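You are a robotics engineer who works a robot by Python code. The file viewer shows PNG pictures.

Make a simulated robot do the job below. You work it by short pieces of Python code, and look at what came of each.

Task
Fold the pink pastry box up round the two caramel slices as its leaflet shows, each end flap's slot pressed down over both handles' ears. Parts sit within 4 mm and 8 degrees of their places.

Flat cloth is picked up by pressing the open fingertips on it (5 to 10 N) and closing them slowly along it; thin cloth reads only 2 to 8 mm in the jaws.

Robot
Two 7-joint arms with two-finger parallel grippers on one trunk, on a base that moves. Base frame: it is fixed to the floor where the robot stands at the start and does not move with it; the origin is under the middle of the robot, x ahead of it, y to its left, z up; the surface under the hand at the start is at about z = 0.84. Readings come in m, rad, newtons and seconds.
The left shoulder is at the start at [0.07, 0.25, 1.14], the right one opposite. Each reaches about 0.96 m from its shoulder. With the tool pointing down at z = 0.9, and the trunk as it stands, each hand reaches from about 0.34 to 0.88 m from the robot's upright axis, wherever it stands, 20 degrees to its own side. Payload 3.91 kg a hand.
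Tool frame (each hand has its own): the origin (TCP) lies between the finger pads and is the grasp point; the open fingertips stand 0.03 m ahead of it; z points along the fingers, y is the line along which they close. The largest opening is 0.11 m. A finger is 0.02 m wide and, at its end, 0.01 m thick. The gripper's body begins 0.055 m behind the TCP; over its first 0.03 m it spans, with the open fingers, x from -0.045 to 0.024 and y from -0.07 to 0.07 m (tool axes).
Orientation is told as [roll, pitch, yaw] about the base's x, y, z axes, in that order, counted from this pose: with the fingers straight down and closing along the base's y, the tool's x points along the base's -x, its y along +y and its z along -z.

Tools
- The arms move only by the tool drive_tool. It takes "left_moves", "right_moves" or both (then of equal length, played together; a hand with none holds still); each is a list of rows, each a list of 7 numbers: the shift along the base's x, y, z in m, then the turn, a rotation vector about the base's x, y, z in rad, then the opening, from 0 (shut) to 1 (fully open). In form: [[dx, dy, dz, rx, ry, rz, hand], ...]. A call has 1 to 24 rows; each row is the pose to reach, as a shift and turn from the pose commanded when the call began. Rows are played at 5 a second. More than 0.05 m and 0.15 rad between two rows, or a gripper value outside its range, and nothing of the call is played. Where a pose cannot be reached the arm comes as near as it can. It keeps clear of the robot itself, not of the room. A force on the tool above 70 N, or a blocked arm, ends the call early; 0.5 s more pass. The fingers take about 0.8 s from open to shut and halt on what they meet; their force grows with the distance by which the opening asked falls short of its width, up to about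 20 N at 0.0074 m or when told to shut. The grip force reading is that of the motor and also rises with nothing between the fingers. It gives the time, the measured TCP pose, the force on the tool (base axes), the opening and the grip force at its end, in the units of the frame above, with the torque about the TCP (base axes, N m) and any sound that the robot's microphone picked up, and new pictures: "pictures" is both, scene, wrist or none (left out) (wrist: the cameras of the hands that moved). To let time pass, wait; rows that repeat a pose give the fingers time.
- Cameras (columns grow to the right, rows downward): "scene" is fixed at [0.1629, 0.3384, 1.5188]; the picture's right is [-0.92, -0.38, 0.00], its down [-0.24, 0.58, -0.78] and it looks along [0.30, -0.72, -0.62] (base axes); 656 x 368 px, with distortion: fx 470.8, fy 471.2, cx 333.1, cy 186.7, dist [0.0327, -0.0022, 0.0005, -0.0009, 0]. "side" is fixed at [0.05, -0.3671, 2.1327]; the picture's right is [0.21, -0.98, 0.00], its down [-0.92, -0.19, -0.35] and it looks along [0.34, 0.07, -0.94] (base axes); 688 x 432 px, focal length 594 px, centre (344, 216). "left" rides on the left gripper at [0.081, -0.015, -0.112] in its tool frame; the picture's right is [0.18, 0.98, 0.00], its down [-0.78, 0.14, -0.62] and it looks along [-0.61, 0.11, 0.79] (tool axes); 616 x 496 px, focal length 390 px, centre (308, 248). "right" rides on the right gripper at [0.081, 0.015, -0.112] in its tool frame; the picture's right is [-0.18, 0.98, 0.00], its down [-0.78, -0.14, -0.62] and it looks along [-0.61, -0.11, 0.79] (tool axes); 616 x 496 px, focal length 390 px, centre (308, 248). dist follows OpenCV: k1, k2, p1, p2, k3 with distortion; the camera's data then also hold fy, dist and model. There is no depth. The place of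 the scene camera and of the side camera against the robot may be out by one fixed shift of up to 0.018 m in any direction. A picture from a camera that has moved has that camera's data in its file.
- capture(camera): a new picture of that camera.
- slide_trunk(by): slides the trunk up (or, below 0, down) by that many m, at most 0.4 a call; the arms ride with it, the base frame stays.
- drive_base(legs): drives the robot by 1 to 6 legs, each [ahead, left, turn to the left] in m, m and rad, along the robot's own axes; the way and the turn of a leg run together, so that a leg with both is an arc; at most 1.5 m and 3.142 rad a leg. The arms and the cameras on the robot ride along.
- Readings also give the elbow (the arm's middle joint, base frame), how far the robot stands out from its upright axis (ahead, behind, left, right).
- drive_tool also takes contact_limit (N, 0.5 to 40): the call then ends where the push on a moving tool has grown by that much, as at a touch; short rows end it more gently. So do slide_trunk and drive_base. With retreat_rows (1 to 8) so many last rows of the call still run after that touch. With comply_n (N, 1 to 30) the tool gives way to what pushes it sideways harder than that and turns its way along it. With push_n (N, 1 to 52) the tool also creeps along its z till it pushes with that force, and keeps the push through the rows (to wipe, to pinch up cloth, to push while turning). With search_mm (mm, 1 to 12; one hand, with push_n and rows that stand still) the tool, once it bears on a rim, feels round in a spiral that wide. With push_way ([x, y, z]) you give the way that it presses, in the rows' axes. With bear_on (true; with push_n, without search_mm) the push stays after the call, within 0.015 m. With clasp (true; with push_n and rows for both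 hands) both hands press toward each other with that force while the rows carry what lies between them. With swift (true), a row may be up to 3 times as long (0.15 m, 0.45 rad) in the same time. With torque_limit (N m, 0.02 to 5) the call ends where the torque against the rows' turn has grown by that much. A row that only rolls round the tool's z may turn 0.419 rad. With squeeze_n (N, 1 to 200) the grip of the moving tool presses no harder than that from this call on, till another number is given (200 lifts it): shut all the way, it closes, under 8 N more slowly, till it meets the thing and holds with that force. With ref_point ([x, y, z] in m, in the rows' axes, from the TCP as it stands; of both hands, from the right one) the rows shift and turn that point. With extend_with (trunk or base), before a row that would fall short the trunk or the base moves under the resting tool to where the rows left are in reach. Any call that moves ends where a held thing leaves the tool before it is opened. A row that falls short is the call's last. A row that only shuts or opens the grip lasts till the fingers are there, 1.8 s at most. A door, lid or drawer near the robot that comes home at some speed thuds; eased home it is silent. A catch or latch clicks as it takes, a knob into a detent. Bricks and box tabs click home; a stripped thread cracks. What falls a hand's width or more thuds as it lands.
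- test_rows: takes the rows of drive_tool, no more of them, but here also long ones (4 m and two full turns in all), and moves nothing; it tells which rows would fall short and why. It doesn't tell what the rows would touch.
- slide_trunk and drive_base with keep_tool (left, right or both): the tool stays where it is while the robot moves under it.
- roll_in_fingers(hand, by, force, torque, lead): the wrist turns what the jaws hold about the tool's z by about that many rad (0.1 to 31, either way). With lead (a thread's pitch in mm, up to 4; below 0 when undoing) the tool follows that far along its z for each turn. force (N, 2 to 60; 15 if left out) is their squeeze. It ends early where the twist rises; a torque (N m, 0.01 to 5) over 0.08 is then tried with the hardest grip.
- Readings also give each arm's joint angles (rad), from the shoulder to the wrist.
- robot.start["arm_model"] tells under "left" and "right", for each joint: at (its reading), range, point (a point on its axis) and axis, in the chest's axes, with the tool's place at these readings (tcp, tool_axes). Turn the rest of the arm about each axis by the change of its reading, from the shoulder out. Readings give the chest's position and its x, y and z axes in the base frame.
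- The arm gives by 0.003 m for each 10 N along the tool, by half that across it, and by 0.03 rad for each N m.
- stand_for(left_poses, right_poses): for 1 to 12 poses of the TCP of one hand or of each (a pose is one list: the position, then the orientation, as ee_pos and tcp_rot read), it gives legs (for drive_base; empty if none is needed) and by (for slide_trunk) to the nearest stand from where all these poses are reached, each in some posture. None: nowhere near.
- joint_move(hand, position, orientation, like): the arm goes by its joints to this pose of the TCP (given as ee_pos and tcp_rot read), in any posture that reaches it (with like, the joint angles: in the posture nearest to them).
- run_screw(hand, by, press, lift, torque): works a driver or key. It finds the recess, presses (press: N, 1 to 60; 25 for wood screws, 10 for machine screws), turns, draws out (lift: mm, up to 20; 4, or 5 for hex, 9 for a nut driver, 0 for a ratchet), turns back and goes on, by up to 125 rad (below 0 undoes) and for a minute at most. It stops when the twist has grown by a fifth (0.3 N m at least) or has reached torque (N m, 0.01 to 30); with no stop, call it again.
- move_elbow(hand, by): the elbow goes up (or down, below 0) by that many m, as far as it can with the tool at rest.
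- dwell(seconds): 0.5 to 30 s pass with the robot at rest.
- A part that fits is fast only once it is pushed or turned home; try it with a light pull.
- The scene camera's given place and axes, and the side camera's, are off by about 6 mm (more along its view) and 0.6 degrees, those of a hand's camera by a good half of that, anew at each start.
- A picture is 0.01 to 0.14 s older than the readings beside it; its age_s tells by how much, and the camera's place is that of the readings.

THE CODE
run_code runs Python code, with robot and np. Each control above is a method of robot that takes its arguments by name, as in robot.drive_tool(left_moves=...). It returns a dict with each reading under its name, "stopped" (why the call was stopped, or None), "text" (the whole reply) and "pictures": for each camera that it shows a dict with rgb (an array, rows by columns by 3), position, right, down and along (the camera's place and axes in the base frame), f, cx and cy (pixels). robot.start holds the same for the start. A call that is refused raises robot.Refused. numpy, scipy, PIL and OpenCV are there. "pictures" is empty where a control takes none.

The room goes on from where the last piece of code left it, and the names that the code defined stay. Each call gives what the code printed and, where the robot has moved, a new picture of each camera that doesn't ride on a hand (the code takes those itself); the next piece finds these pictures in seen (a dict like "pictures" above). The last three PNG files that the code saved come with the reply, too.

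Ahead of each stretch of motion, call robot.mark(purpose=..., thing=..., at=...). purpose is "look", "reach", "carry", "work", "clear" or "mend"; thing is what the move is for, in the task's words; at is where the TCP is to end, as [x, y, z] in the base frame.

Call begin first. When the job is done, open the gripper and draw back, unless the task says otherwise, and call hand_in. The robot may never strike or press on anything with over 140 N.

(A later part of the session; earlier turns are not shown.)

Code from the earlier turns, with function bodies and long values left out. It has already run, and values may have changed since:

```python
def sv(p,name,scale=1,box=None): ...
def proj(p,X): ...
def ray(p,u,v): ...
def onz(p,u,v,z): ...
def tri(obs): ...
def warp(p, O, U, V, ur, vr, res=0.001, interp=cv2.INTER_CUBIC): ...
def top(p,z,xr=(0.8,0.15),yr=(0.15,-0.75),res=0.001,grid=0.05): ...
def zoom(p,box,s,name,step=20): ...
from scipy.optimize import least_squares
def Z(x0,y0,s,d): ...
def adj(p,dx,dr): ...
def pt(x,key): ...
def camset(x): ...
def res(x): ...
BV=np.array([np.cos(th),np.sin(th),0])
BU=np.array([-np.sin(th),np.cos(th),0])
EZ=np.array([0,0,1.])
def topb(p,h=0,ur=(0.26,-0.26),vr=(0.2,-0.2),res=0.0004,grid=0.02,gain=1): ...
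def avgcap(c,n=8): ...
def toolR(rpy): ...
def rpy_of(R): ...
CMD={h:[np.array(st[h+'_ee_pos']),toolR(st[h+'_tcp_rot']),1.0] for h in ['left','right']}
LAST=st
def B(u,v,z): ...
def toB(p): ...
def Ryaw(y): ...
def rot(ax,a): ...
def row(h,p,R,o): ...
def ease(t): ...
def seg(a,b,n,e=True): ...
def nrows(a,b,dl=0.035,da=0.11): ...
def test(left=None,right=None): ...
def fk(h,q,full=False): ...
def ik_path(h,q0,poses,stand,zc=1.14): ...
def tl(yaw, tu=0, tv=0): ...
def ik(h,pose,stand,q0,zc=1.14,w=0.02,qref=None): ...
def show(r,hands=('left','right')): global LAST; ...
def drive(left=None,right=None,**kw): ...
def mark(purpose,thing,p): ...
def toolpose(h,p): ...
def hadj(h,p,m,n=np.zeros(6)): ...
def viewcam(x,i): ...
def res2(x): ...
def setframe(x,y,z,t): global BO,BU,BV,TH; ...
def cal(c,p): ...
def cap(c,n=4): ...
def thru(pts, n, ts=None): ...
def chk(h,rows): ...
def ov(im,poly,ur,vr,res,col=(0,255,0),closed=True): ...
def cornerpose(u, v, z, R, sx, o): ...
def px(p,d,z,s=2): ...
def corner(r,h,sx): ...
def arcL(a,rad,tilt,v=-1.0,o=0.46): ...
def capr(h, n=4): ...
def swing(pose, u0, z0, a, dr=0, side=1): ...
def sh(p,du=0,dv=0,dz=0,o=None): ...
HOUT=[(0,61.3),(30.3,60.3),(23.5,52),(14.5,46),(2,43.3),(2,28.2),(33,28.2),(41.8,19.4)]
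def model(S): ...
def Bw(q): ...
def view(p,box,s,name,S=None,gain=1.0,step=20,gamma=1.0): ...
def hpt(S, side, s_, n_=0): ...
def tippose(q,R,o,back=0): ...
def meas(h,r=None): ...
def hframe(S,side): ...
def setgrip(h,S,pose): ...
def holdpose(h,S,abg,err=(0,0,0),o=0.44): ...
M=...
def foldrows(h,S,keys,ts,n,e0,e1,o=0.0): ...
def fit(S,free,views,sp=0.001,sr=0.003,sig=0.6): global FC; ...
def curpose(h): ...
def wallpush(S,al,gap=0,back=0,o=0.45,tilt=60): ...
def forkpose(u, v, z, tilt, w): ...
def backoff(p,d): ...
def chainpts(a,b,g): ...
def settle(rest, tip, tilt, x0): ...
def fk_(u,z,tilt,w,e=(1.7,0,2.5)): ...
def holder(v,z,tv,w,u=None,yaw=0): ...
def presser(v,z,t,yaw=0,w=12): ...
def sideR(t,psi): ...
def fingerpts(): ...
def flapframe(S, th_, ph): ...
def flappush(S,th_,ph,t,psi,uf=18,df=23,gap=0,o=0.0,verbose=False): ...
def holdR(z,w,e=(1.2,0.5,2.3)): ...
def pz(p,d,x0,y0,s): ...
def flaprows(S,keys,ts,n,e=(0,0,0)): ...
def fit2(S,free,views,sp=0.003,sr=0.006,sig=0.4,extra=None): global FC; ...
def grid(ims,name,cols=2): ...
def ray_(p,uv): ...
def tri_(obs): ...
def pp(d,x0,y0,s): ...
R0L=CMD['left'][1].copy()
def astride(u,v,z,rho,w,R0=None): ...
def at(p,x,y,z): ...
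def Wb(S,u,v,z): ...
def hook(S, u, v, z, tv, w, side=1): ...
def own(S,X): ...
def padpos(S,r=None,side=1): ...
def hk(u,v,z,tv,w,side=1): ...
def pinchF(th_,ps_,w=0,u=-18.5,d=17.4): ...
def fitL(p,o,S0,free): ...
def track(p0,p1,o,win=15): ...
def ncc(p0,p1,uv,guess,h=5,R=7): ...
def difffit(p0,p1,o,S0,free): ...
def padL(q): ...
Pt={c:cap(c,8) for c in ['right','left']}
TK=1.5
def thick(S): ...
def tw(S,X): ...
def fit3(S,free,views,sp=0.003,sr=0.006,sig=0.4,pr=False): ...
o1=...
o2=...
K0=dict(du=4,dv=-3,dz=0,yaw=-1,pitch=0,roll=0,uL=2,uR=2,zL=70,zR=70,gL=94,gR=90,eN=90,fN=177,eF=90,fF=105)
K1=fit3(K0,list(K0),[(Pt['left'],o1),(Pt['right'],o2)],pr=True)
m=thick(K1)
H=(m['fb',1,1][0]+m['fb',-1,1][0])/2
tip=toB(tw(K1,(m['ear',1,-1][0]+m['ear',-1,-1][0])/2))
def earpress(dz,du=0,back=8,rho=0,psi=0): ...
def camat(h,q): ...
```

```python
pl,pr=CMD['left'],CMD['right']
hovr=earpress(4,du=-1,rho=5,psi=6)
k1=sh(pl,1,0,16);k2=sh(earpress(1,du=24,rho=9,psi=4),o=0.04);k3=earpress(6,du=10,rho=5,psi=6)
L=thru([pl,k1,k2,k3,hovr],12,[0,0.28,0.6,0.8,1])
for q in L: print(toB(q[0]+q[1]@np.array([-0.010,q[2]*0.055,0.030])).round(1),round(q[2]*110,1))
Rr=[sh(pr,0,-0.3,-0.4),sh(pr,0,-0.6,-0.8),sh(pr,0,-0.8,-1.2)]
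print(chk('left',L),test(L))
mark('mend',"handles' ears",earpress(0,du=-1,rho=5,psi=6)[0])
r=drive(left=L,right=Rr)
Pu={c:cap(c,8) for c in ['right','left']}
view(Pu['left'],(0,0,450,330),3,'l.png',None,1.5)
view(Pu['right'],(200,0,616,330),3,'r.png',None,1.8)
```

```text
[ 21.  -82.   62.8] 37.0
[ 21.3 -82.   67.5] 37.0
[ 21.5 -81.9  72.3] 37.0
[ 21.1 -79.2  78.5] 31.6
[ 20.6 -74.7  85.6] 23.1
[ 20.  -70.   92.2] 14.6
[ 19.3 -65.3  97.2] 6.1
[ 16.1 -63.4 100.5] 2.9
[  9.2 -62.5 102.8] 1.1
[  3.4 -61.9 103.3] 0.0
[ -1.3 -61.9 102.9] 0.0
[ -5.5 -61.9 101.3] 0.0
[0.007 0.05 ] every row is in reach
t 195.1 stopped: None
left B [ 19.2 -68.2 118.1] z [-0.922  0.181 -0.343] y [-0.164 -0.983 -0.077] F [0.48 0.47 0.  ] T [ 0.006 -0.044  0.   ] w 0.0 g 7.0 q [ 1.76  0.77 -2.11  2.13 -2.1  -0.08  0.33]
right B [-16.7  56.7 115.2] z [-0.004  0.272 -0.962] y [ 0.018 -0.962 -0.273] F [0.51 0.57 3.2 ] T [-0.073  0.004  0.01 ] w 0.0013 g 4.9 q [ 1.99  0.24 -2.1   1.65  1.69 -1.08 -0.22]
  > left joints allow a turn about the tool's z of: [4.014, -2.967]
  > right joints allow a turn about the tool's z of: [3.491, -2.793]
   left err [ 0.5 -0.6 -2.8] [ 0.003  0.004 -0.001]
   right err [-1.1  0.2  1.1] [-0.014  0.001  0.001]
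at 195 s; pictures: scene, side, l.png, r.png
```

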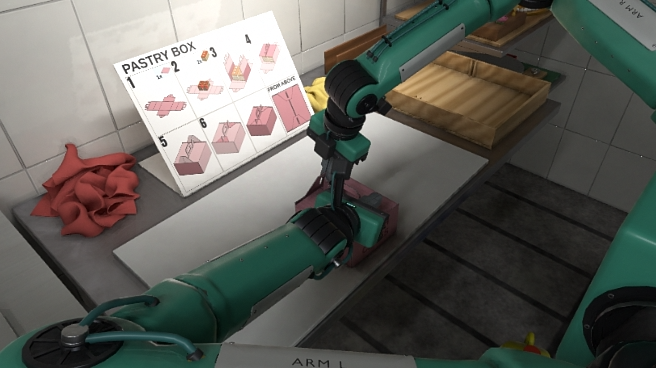

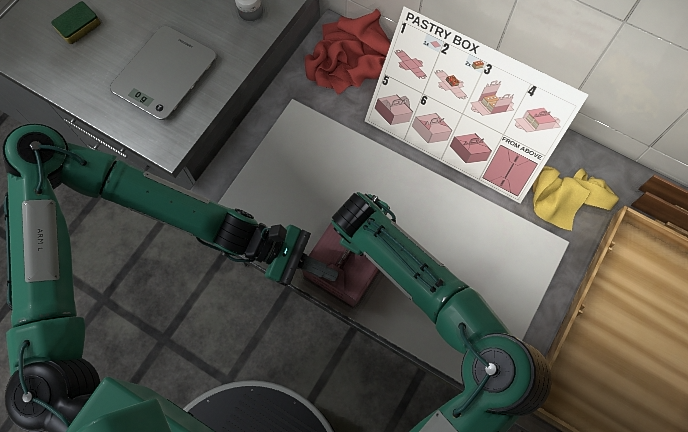

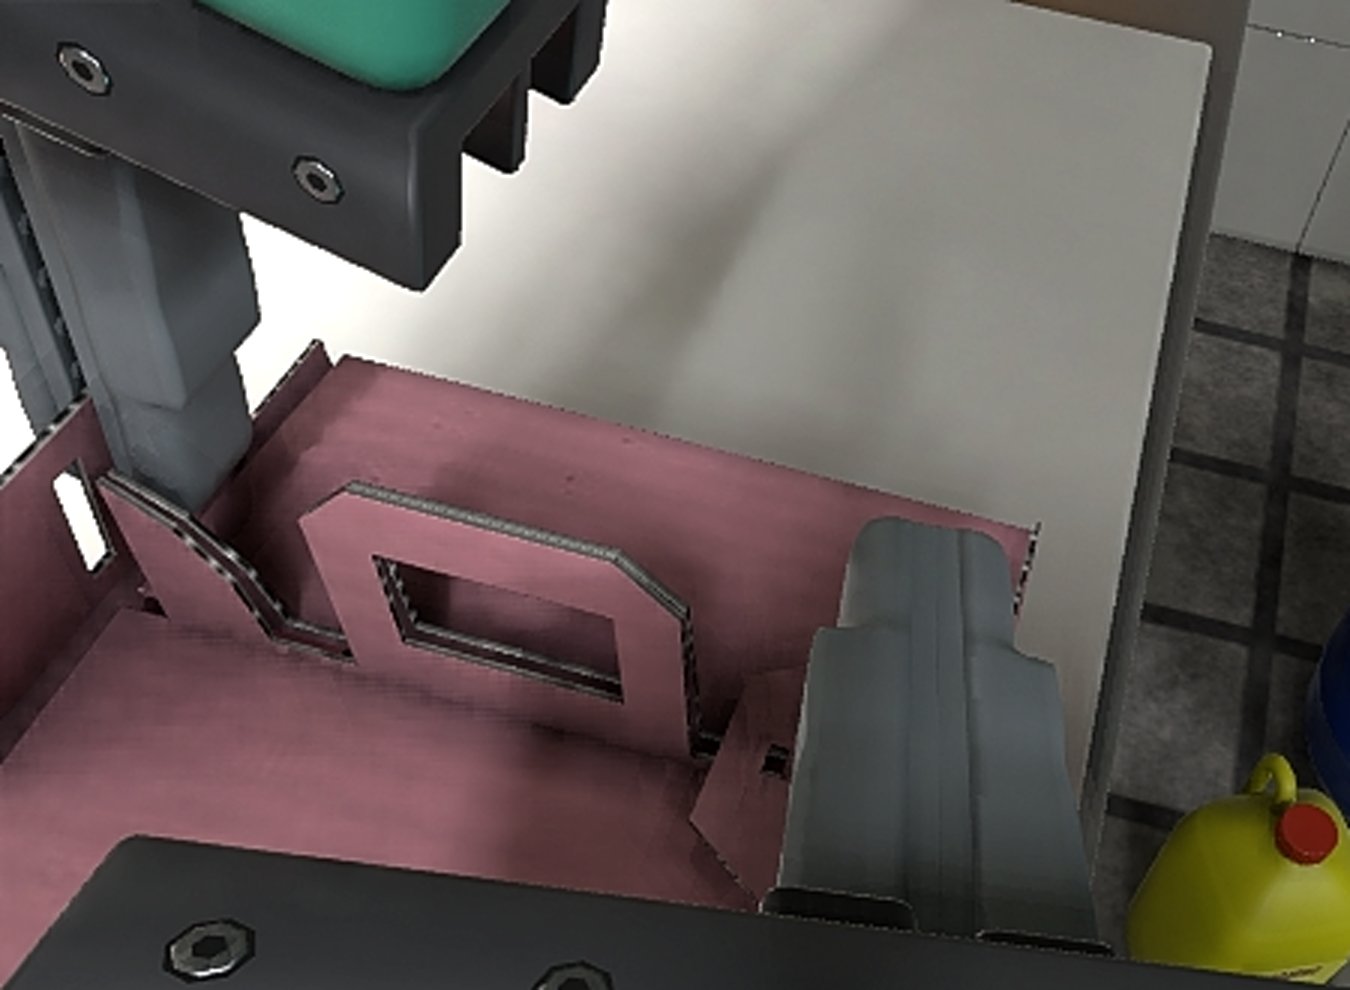

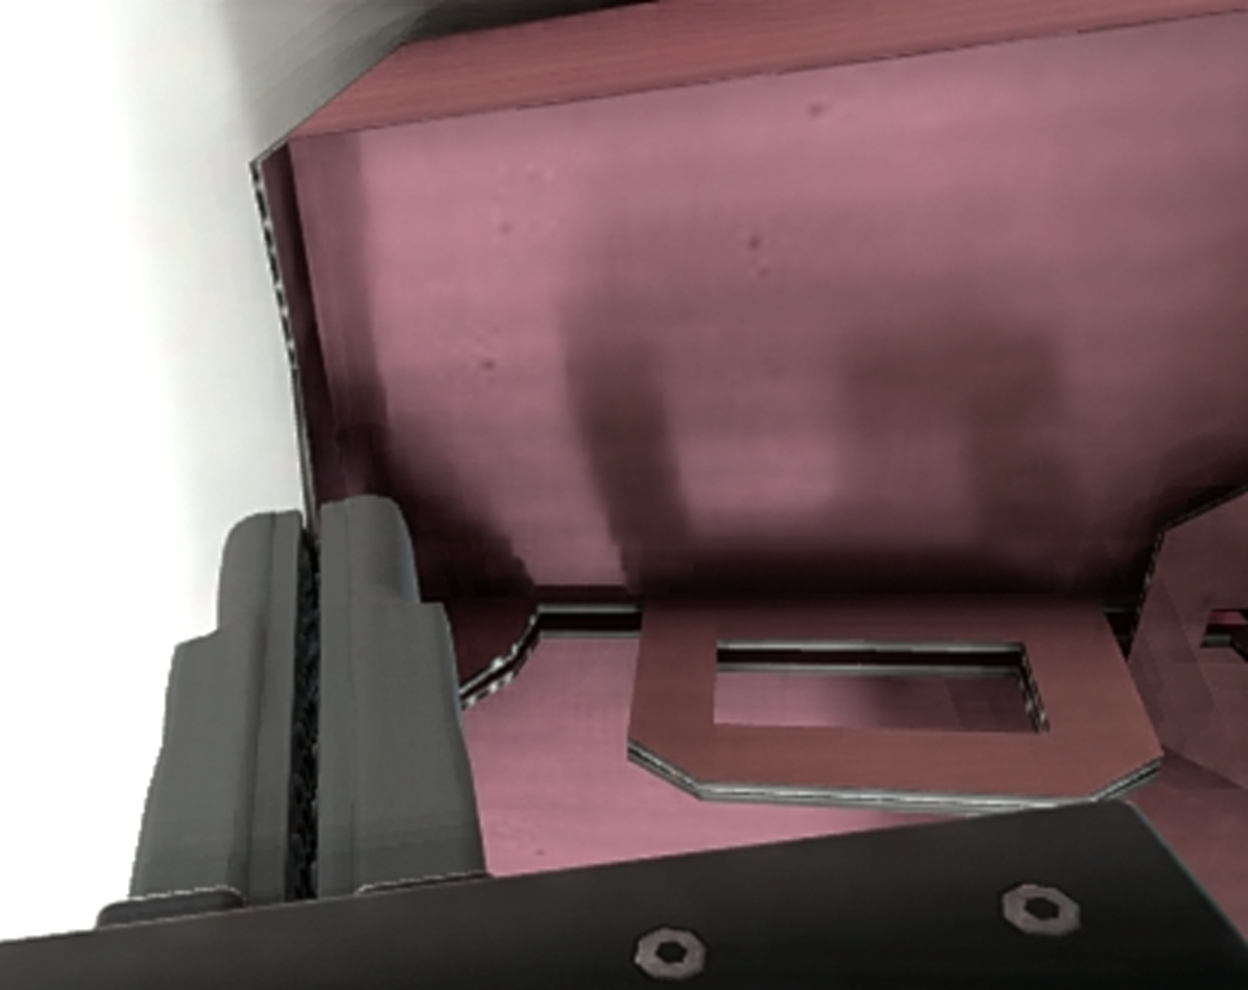

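```python
pl=CMD['left']
L=[sh(pl,u_,0,-d) for u_,d in ((0,1),(0,2),(0.3,3),(0.6,4),(1.0,5),(1.3,6),(1.5,6.5),(1.5,6.5),(1.5,6.5),(1.5,6.5))]
mark('mend',"handles' ears",L[-1][0])
r=drive(left=L);show(r,['right'])
print(np.array(r['left_mean force'])@M,np.array(r['right_mean force'])@M)
Pv={c:cap(c,8) for c in ['right','left']}
view(Pv['left'],(0,0,450,330),3,'l.png',None,1.5)
view(Pv['right'],(200,0,616,330),3,'r.png',None,1.8)
def shifts(p0,p1,pts):
    for k,uv in pts.items():
        q,v=ncc(p0,p1,uv,uv,h=4,R=8);print(k,(q-uv).round(2),round(v,2),end='; ')
    print()
RP=pp({'ew':(256,163),'w':(290,138),'ein':(538,606),'hole0far':(717,642),'hole0near':(1024,646),'chfar':(630,745),'topfar':(702,790),'chnear':(1160,760),'ftN':(1165,533),'s1N':(1213,610)},200,0,3)
shifts(Pu['right'],Pv['right'],RP)
```

```text
t 197.1 stopped: None
left B [ 19.  -69.3 117.7] z [-0.925  0.18  -0.334] y [-0.162 -0.984 -0.079] F [-2.34  0.27  7.4 ] T [-0.035 -0.104 -0.04 ] w 0.0 g 6.8 q [ 1.75  0.77 -2.1   2.12 -2.1  -0.08  0.32]
  > left_mean force: [-0.31, -2.22, 6.87]
  > right_mean force: [1.04, 1.63, 2.62]
  > left joints allow a turn about the tool's z of: [4.014, -2.967]
   left err [-1.2 -1.7  3.3] [-0.001 -0.004 -0.004]
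t 197.1 stopped: None
right B [-16.8  56.5 115.2] z [-0.006  0.271 -0.962] y [ 0.019 -0.962 -0.272] F [ 1.39 -0.26  2.7 ] T [-0.076  0.057 -0.02 ] w 0.0013 g 4.6 q [ 1.99  0.24 -2.1   1.65  1.69 -1.08 -0.22]
  > left_mean force: [-0.31, -2.22, 6.87]
  > right_mean force: [1.04, 1.63, 2.62]
  > left joints allow a turn about the tool's z of: [4.014, -2.967]
[-2.2015  0.4217  6.87  ] [1.8781 0.4595 2.62  ]
ew [0.25 0.  ] 0.99; w [0. 0.] 0.97; ein [ 0.   -0.25] 0.98; hole0far [0. 0.] 0.99; hole0near [-0.75  0.  ] 0.98; chfar [0.   0.25] 0.94; topfar [0.25 7.75] 0.48; chnear [-1.   0.5] 0.92; ftN [3.25 0.5 ] 0.88; s1N [-0.25  2.  ] 0.74;
at 197 s; pictures: scene, side, l.png, r.png
```

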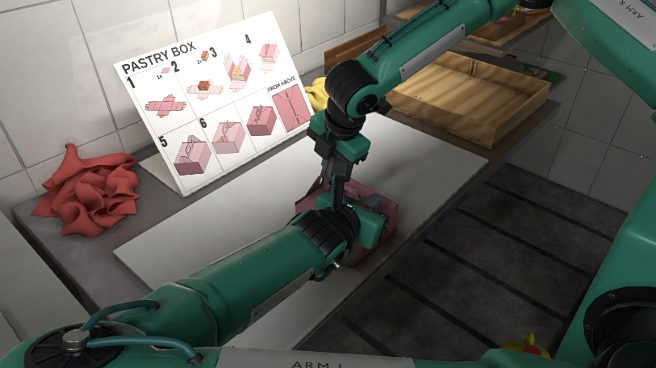

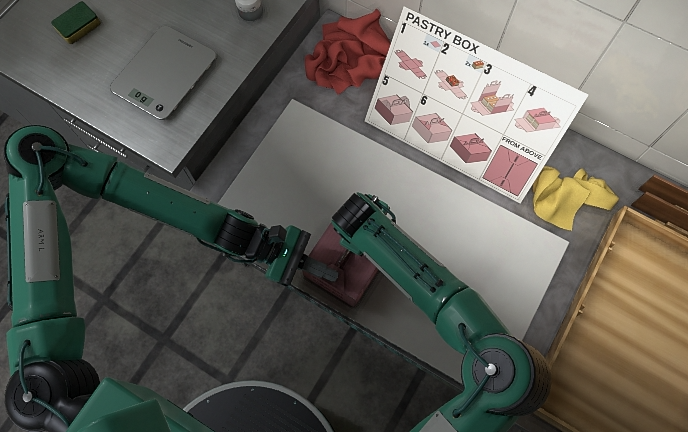

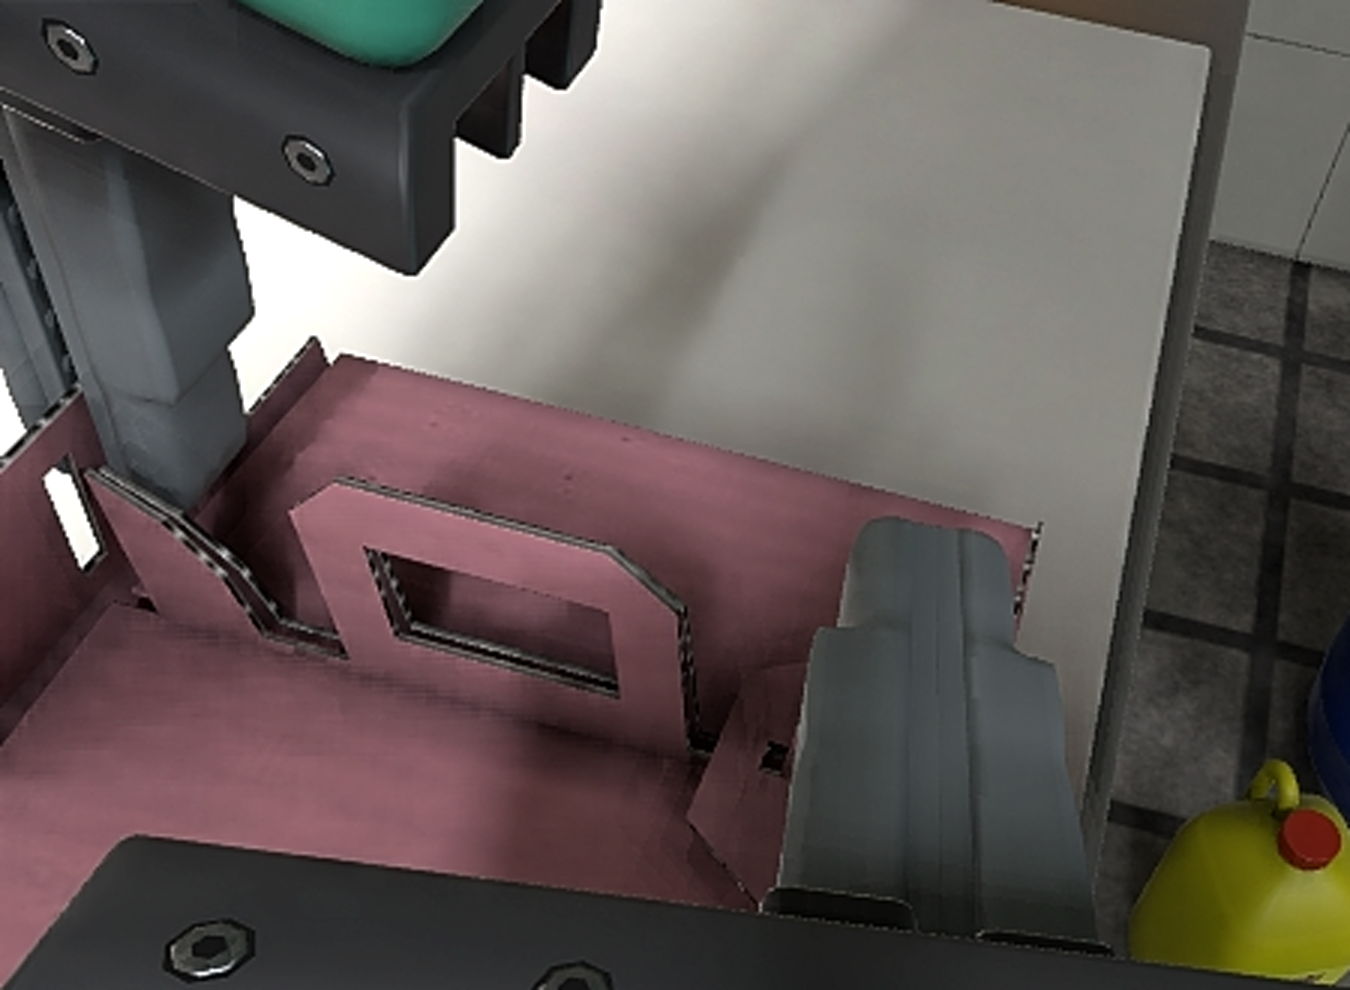

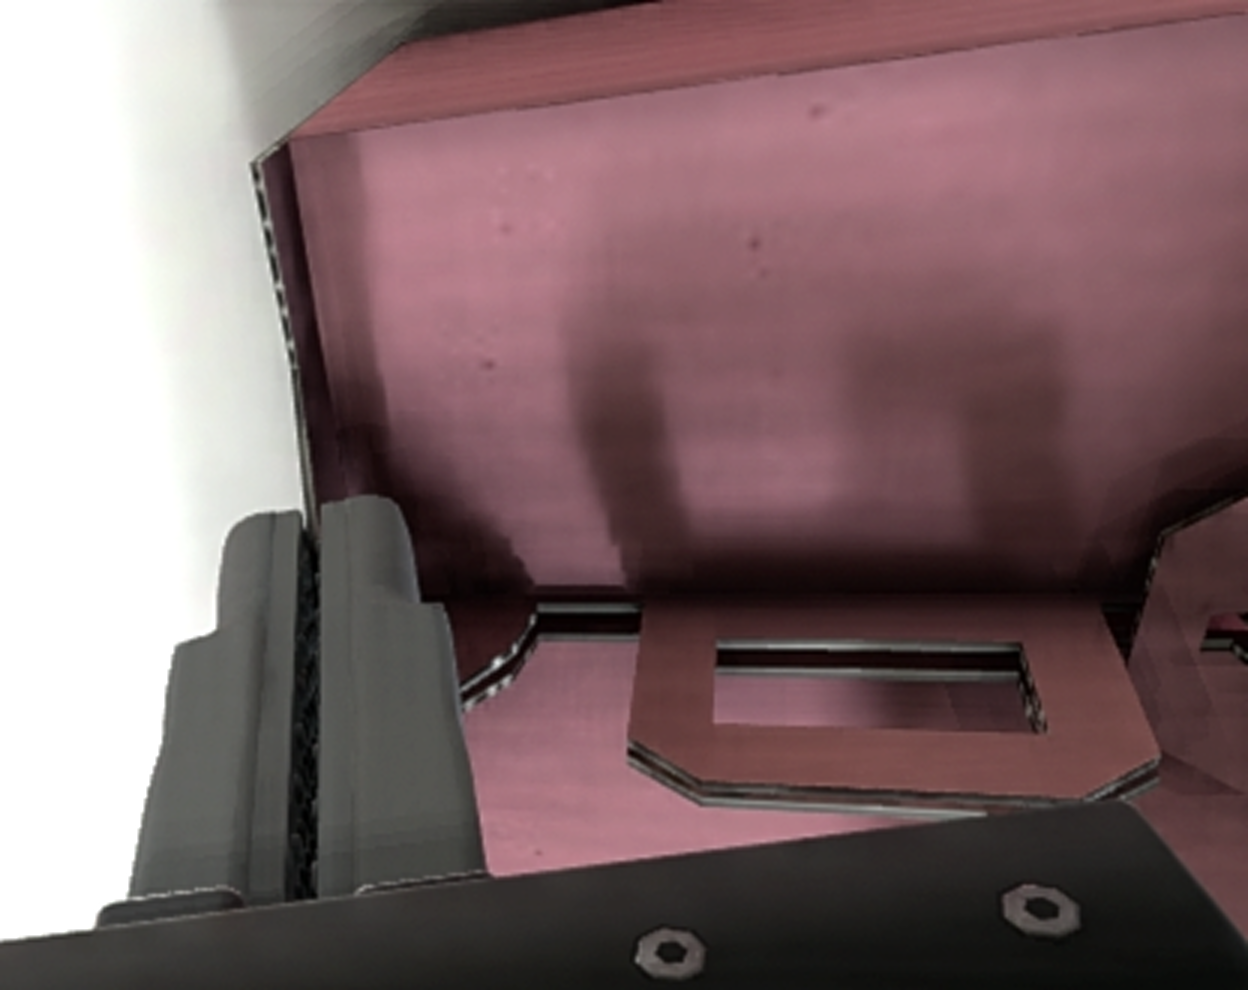

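```python
def feats(K,p,keys):
    m=thick(K);return {k:proj(p,tw(K,m[k[:3]][0]+m[k[:3]][1]*TK/2*k[3])) for k in keys}
oLu=pp({('top',1,1,1):(345,491),('top',1,-1,1):(613,561),('ch',1,-1,1):(683,620),('ch',1,1,1):(299,521),('hole1',1,1,1):(372,555),('hole1',1,-1,1):(616,618),('hole0',1,1,1):(404,643),('hole0',1,-1,1):(625,704),('hroot',1,1,1):(358,666),('hroot',1,-1,1):(691,755),('ein',1,1,1):(271,639),('ear',1,1,1):(98,481),('eroot',1,1,1):(167,616),
  ('s1',-1,1,-1):(79,459),('s0',1,1,-1):(97,574),('ew',-1,1,0):(318,340),('w',-1,1,1):(343,356),('ft',1,-1,1):(692,819),('ft',-1,-1,1):(752,677),('s1',1,-1,1):(759,771),('s1',-1,-1,1):(768,746),('ew',-1,-1,0):(1038,524)},0,0,3)
oRu=pp({('ew',-1,1,0):(256,163),('w',-1,1,1):(290,138),('b',-1,1,1):(402,43),('ein',-1,1,1):(538,605),('hroot',-1,1,1):(642,605),('hole0',-1,1,1):(718,641),('hole0',-1,-1,1):(1026,644),('hole1',-1,1,1):(714,723),('hole1',-1,-1,1):(1050,733),('ch',-1,1,1):(628,741),('ch',-1,-1,1):(1164,757),('ft',-1,-1,1):(1165,533),('s1',-1,-1,1):(1213,610),('ein',1,1,1):(538,638)},200,0,3)
for h,o in (('left',oLu),('right',oRu)):
    print(h)
    for k,uv in o.items():
        q,v=ncc(Pu[h],Pv[h],uv,uv,h=4,R=6);print(k[:3],(q-uv).round(2),round(v,2),end='; ')
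    print()
view(Pu['right'],(360,180,616,280),5,'a.png',None,2.0);view(Pv['right'],(360,180,616,280),5,'b.png',None,2.0);grid(['a.png','b.png'],'r.png',1)
view(Pu['left'],(10,140,270,280),5,'a.png',None,1.6);view(Pv['left'],(10,140,270,280),5,'b.png',None,1.6);grid(['a.png','b.png'],'l.png',1)
```

```text
left
('top', 1, 1) [-3.25 -3.  ] 0.86; ('top', 1, -1) [-0.75 -2.  ] 0.67; ('ch', 1, -1) [-0.75 -1.75] 0.8; ('ch', 1, 1) [-3.   -2.75] 0.97; ('hole1', 1, 1) [-2.75 -2.5 ] 0.95; ('hole1', 1, -1) [-1.5  -2.25] 0.98; ('hole0', 1, 1) [-2.25 -1.75] 0.94; ('hole0', 1, -1) [-1.   -1.25] 0.89; ('hroot', 1, 1) [-2. -1.] 0.89; ('hroot', 1, -1) [-0.25 -3.  ] 0.8; ('ein', 1, 1) [-3.25 -2.  ] 0.94; ('ear', 1, 1) [-3.75 -2.75] 0.83; ('eroot', 1, 1) [-3.25 -1.5 ] 0.97; ('s1', -1, 1) [-3.  -1.5] 0.92; ('s0', 1, 1) [-2.75 -0.75] 0.98; ('ew', -1, 1) [-1.   -0.75] 0.97; ('w', -1, 1) [-1.  -0.5] 0.97; ('ft', 1, -1) [-1.  -0.5] 0.94; ('ft', -1, -1) [-1.   -0.25] 0.69; ('s1', 1, -1) [-0.75 -1.  ] 0.96; ('s1', -1, -1) [-0.25 -0.5 ] 0.74; ('ew', -1, -1) [ 0.75 -0.5 ] 0.91; 
right
('ew', -1, 1) [0.25 0.  ] 0.99; ('w', -1, 1) [0. 0.] 0.97; ('b', -1, 1) [0. 0.] 0.99; ('ein', -1, 1) [ 0.   -0.25] 0.98; ('hroot', -1, 1) [0. 0.] 0.98; ('hole0', -1, 1) [-0.25  0.  ] 0.99; ('hole0', -1, -1) [-0.75  0.  ] 0.98; ('hole1', -1, 1) [-0.25  0.  ] 0.99; ('hole1', -1, -1) [-0.5   0.25] 0.89; ('ch', -1, 1) [0. 0.] 0.97; ('ch', -1, -1) [-1.   0.5] 0.93; ('ft', -1, -1) [3.25 0.5 ] 0.88; ('s1', -1, -1) [-0.25  2.  ] 0.74; ('ein', 1, 1) [-0.5  1. ] 0.97;
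at 197 s; pictures: a.png, b.png, l.png
```

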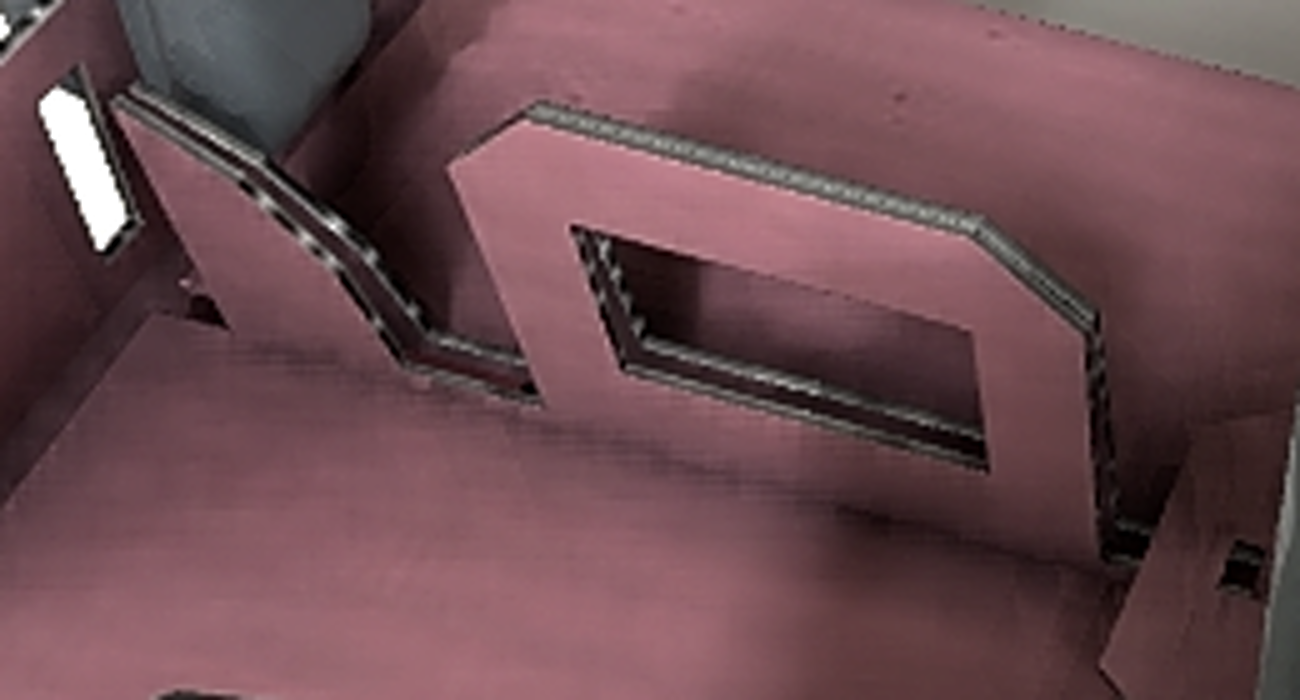

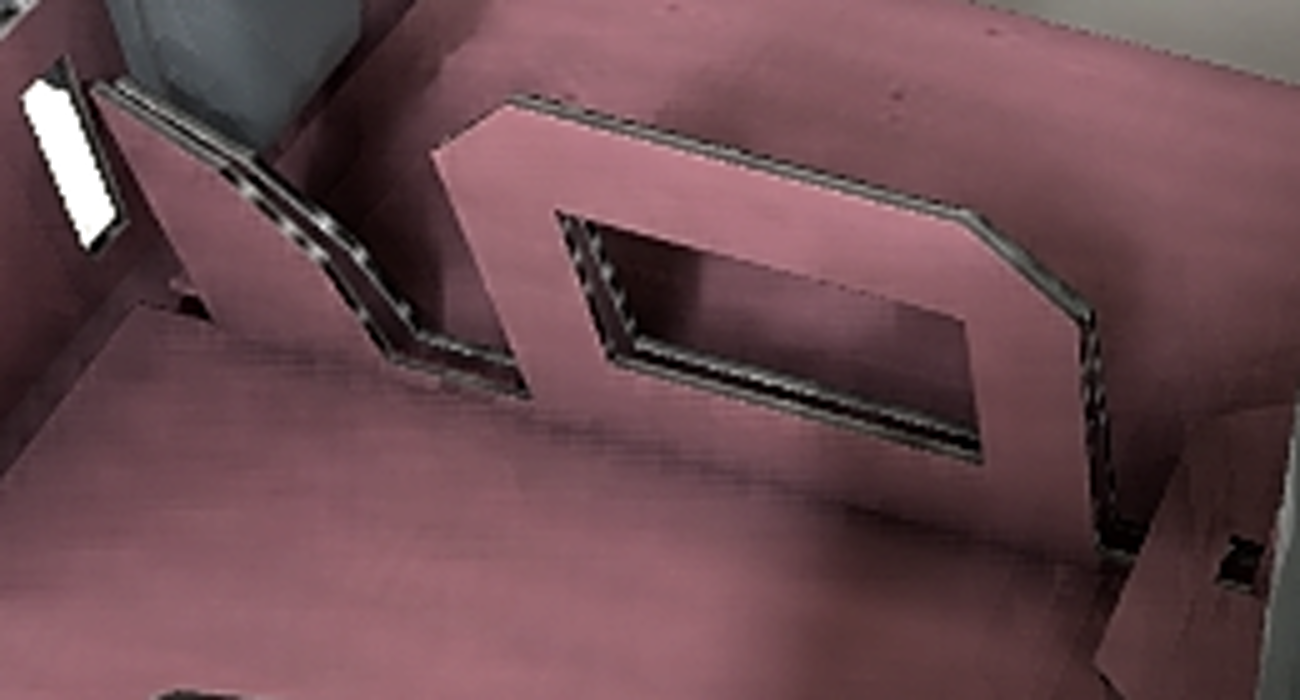

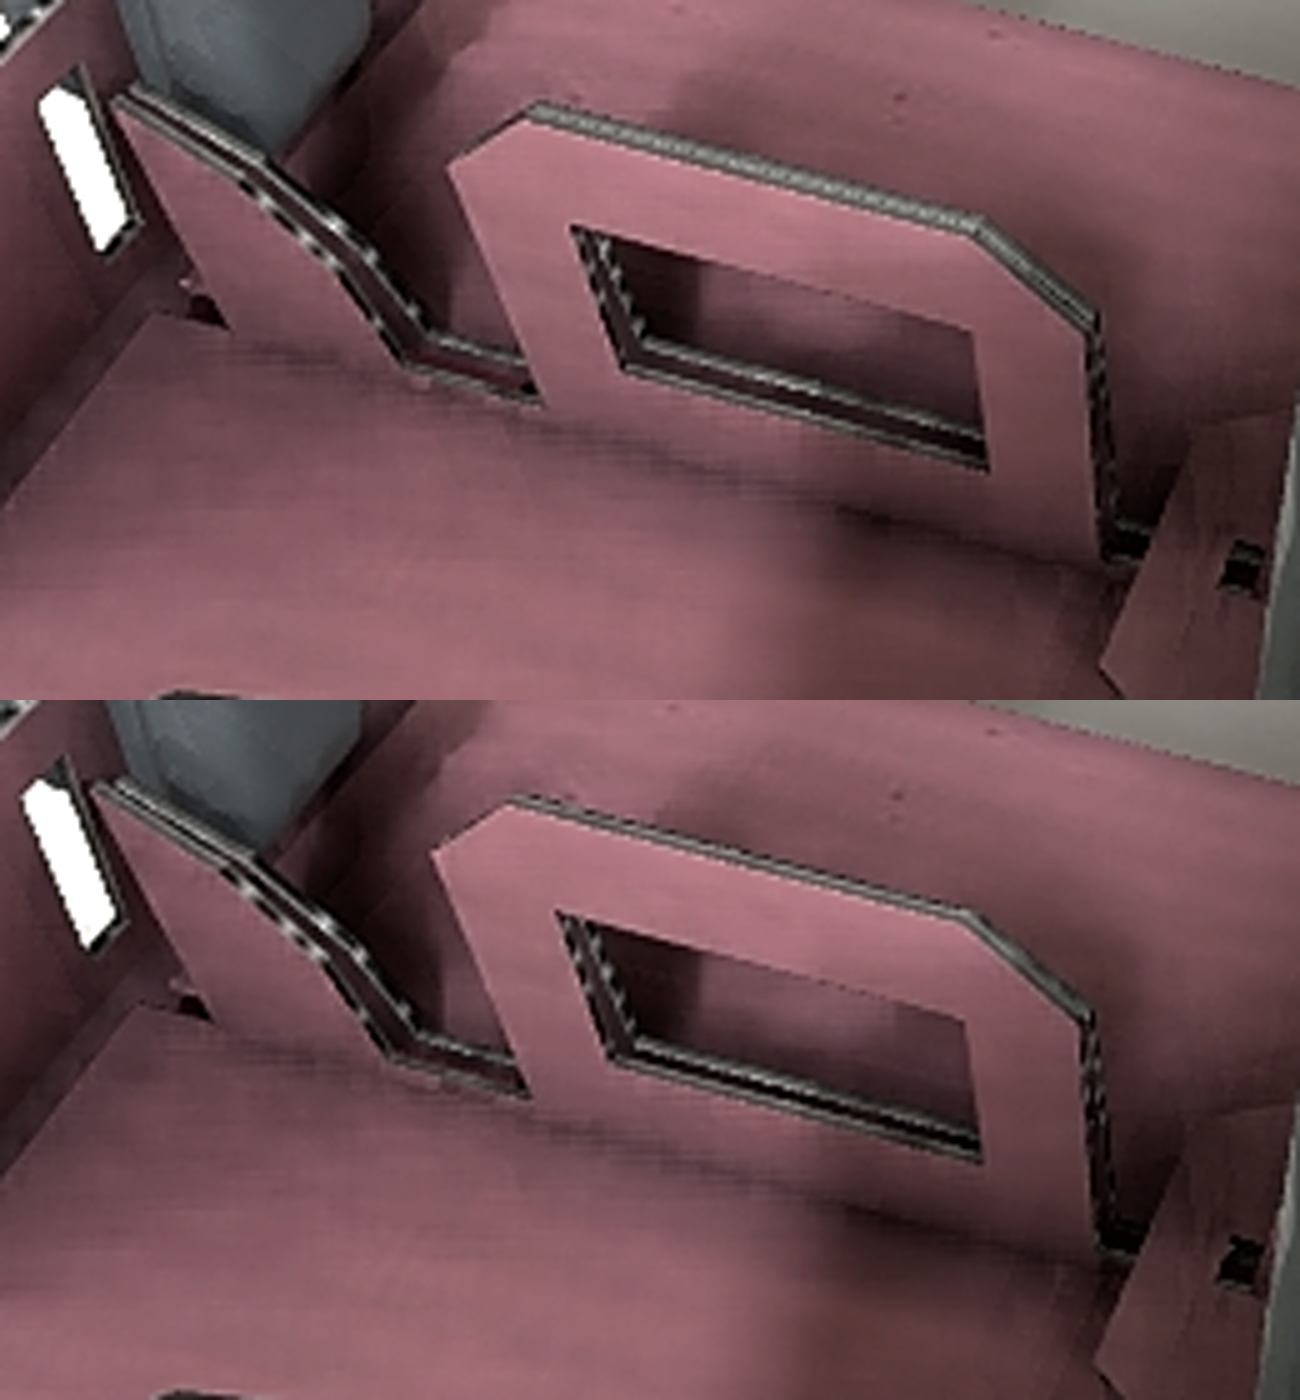

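```python
pl=CMD['left']
L=[sh(pl,u_,0,-d) for u_,d in ((0,0.8),(0.1,1.6),(0.2,2.4),(0.3,3.2),(0.3,3.5),(0.3,3.5),(0.3,3.5),(0.3,3.5))]
mark('mend',"handles' ears",L[-1][0])
r=drive(left=L);show(r,['right'])
print(np.array(r['left_mean force'])@M,np.array(r['right_mean force'])@M)
Pw={c:cap(c,8) for c in ['right','left']}
for h,o in (('left',oLu),('right',oRu)):
    print(h)
    for k,uv in o.items():
        q,v=ncc(Pu[h],Pw[h],uv,uv,h=4,R=9);print(k[:3],(q-uv).round(2),round(v,2),end='; ')
    print()
view(Pw['left'],(0,100,300,310),4,'l.png',None,1.6)
view(Pw['right'],(200,0,616,330),3,'r.png',None,1.8)
```

```text
t 198.8 stopped: None
left B [ 19.4 -69.4 117.3] z [-0.928  0.18  -0.326] y [-0.162 -0.983 -0.083] F [-0.13 -1.01 14.9 ] T [-0.03  -0.243  0.   ] w 0.0 g 6.9 q [ 1.74  0.78 -2.1   2.12 -2.1  -0.09  0.31]
  > left_mean force: [-0.77, -0.08, 15.9]
  > right_mean force: [0.47, 0.45, 1.47]
  > left joints allow a turn about the tool's z of: [4.014, -2.967]
   left err [-1.1 -1.8  6.4] [-0.005 -0.012 -0.005]
t 198.8 stopped: None
right B [-16.8  56.2 115.2] z [-0.006  0.271 -0.962] y [ 0.019 -0.962 -0.272] F [0.48 0.79 0.9 ] T [-0.054  0.029  0.   ] w 0.0013 g 4.7 q [ 1.99  0.24 -2.1   1.65  1.69 -1.08 -0.22]
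  > left_mean force: [-0.77, -0.08, 15.9]
  > right_mean force: [0.47, 0.45, 1.47]
  > left joints allow a turn about the tool's z of: [4.014, -2.967]
[-0.3238 -0.7032 15.9   ] [0.5774 0.3    1.47  ]
left
('top', 1, 1) [-2.5  -3.25] 0.8; ('top', 1, -1) [-0.5 -2.5] 0.72; ('ch', 1, -1) [-0.75 -1.75] 0.75; ('ch', 1, 1) [-2.75 -2.75] 0.97; ('hole1', 1, 1) [-2.5  -2.75] 0.94; ('hole1', 1, -1) [-1.25 -2.5 ] 0.96; ('hole0', 1, 1) [-2.   -1.25] 0.95; ('hole0', 1, -1) [-1. -1.] 0.92; ('hroot', 1, 1) [-2.25 -1.  ] 0.88; ('hroot', 1, -1) [-0.5 -1. ] 0.86; ('ein', 1, 1) [-2.75 -1.25] 0.94; ('ear', 1, 1) [-2.75 -2.5 ] 0.84; ('eroot', 1, 1) [-3. -1.] 0.96; ('s1', -1, 1) [-2.25 -1.  ] 0.93; ('s0', 1, 1) [-2.  0.] 0.99; ('ew', -1, 1) [0.   0.75] 0.98; ('w', -1, 1) [-0.25  0.75] 0.98; ('ft', 1, -1) [-1.25 -0.5 ] 0.95; ('ft', -1, -1) [ 4.75 -2.  ] 0.67; ('s1', 1, -1) [-0.25 -1.  ] 0.94; ('s1', -1, -1) [-0.25  0.25] 0.75; ('ew', -1, -1) [0.75 0.25] 0.95; 
right
('ew', -1, 1) [ 0.5  -0.25] 0.98; ('w', -1, 1) [0.25 0.  ] 0.99; ('b', -1, 1) [-0.25  0.  ] 0.98; ('ein', -1, 1) [-0.25  0.  ] 0.98; ('hroot', -1, 1) [-0.75  0.  ] 0.92; ('hole0', -1, 1) [-0.75  0.  ] 0.98; ('hole0', -1, -1) [-1.5   0.25] 0.96; ('hole1', -1, 1) [-0.75  0.  ] 0.99; ('hole1', -1, -1) [-1.25  1.  ] 0.92; ('ch', -1, 1) [-0.5  0. ] 0.95; ('ch', -1, -1) [-1.5   0.25] 0.9; ('ft', -1, -1) [-1.    2.75] 0.9; ('s1', -1, -1) [-1.25  2.5 ] 0.65; ('ein', 1, 1) [-1.  1.] 0.99;
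at 199 s; pictures: scene, side, l.png, r.png
```

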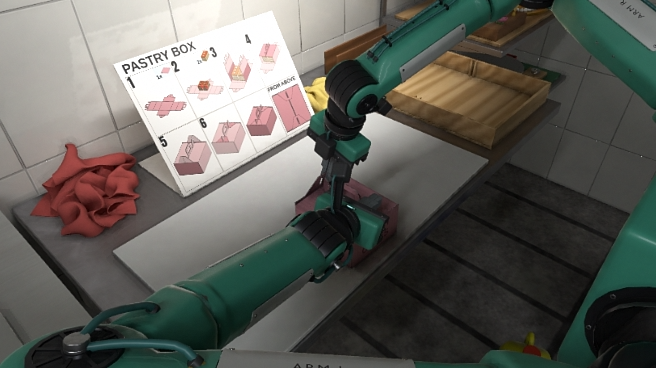

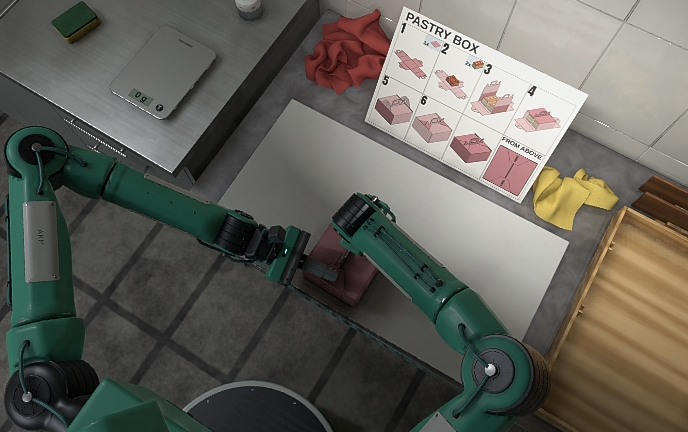

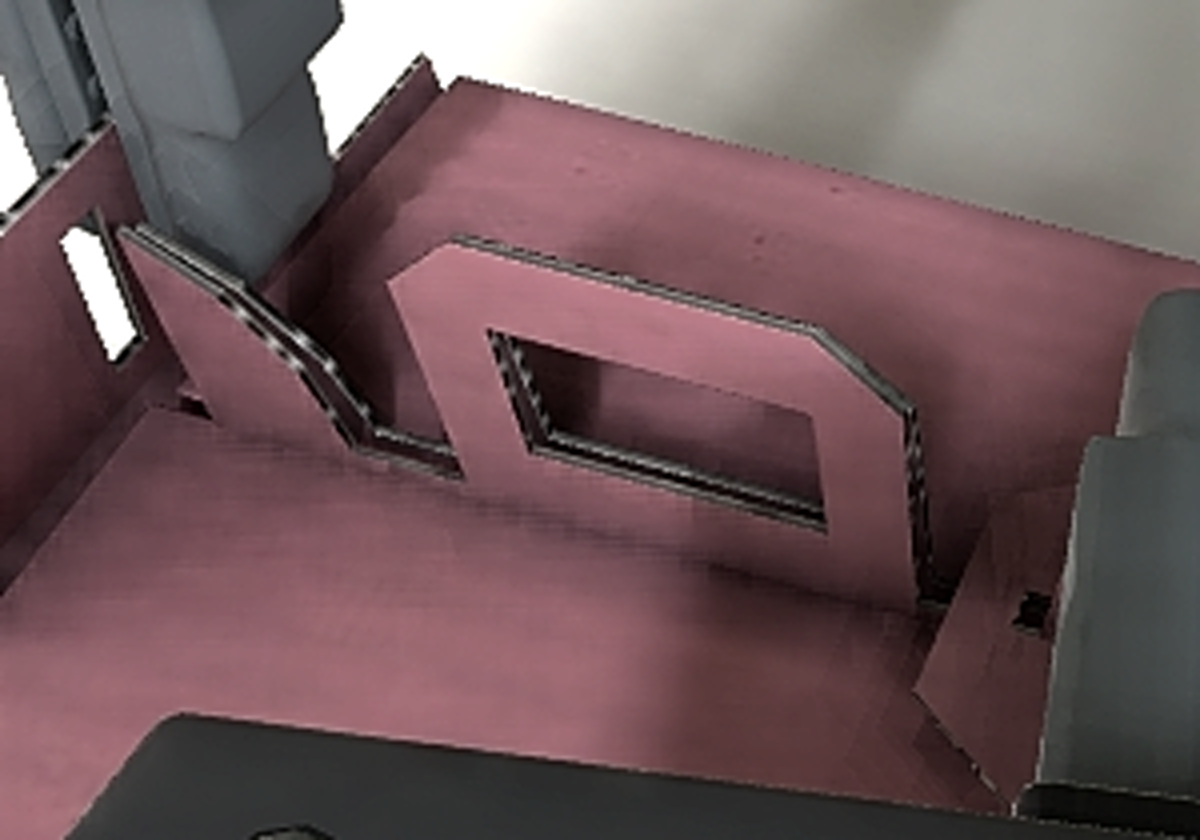

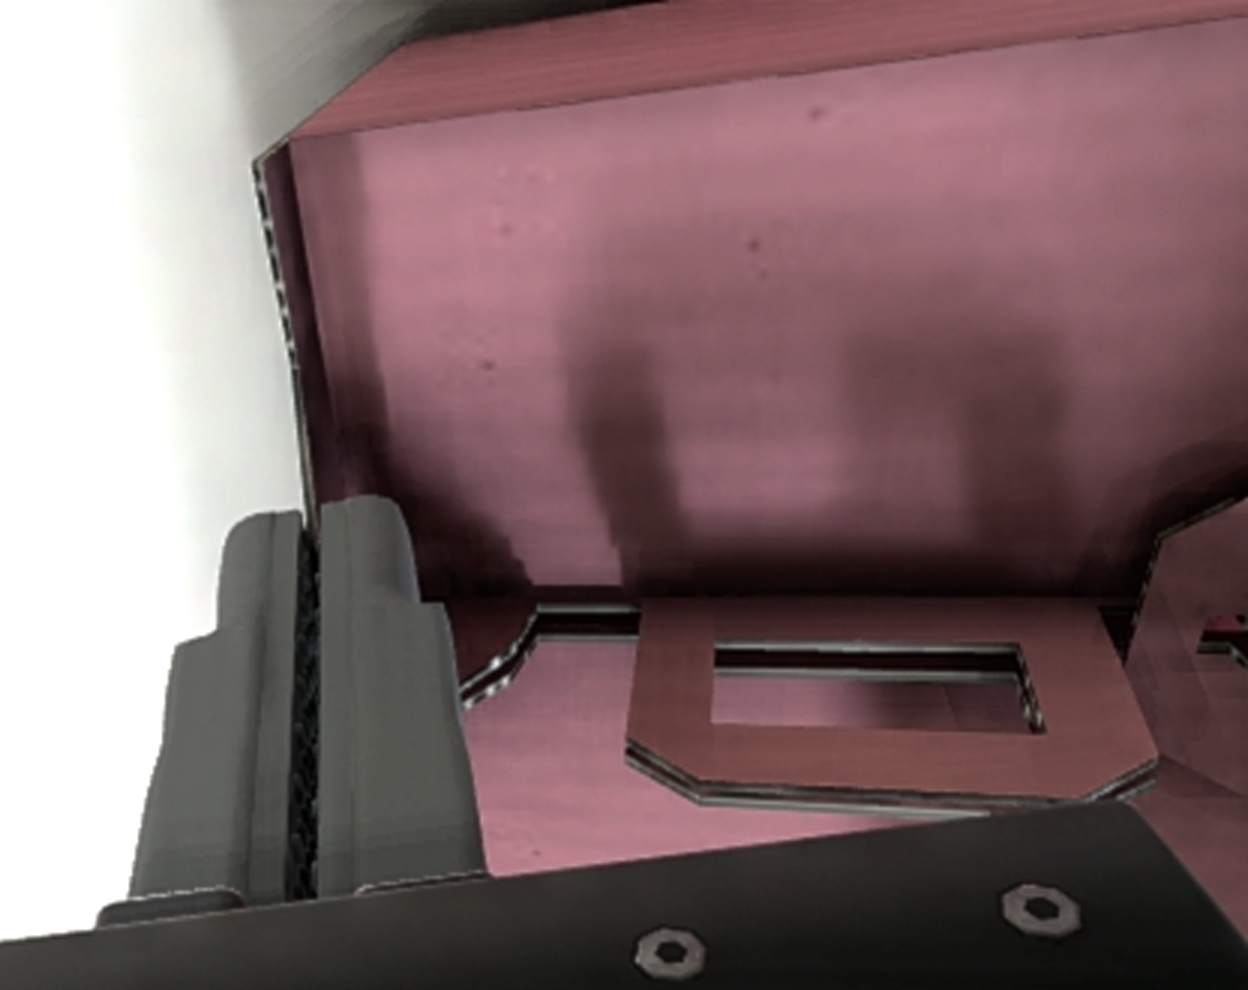

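```python
def rotF(p0,dps,dv=0,dz=0,d=17.4):
    piv=p0[0]+p0[1][:,2]*(0.030+d/1000);ax=p0[1][:,0]*np.sign(p0[1][:,0]@BU);Q=rot(ax,-np.radians(dps))
    return [piv+Q@(p0[0]-piv)+(dv*BV+dz*EZ)/1000,Q@p0[1],p0[2]]
pr=CMD['right']
rows=[rotF(pr,*k) for k in ((0.3,-1,0),(0.8,-2,0),(2,-2.5,0),(3.5,-2.6,0),(5,-2.6,0),(6.5,-2.6,0),(8,-2.6,0),(9.5,-2.6,0),(10.5,-2.6,0),(10.5,-2.6,0),(10.5,-2.6,0))]
print([(q[1][:,2]@M).round(3) for q in (pr,rows[-1])],toB(rows[-1][0]).round(1))
mark('work','far end flap',rows[-1][0])
r=drive(right=rows);show(r,['left'])
print(np.array(r['left_mean force'])@M,np.array(r['right_mean force'])@M)
Px={c:cap(c,8) for c in ['right','left']}
view(Px['left'],(0,100,300,310),4,'l.png',None,1.6)
view(Px['left'],(0,120,90,220),10,'a.png',None,1.8)
view(Px['right'],(200,0,616,330),3,'r.png',None,1.8)
```

```text
[array([-0.005,  0.259, -0.966]), array([-0.008,  0.43 , -0.903])] [-15.5  45.7 111.1]
t 201.1 stopped: None
right B [-15.7  44.  113.1] z [-0.009  0.446 -0.895] y [ 0.02  -0.895 -0.446] F [1.43 0.78 1.4 ] T [-0.063 -0.031 -0.04 ] w 0.0013 g 5.3 q [ 2.06  0.23 -2.17  1.79  1.45 -1.    0.04]
  > left_mean force: [-0.47, -0.5, 1.14]
  > right_mean force: [1.77, 0.03, 2.03]
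  > right joints allow a turn about the tool's z of: [2.967, -2.967]
   right err [-0.1 -1.7  2. ] [-0.017  0.001 -0.002]
t 201.1 stopped: None
left B [ 20.9 -67.7 112.7] z [-0.922  0.182 -0.341] y [-0.165 -0.983 -0.078] F [-1.05 -1.54  1.1 ] T [-0.009  0.003  0.   ] w 0.0 g 7.0 q [ 1.74  0.77 -2.11  2.12 -2.1  -0.08  0.32]
  > left_mean force: [-0.47, -0.5, 1.14]
  > right_mean force: [1.77, 0.03, 2.03]
  > right joints allow a turn about the tool's z of: [2.967, -2.967]
[-0.6248 -0.2839  1.14  ] [0.5986 1.666  2.03  ]
at 201 s; pictures: scene, side, l.png, a.png, r.png
```

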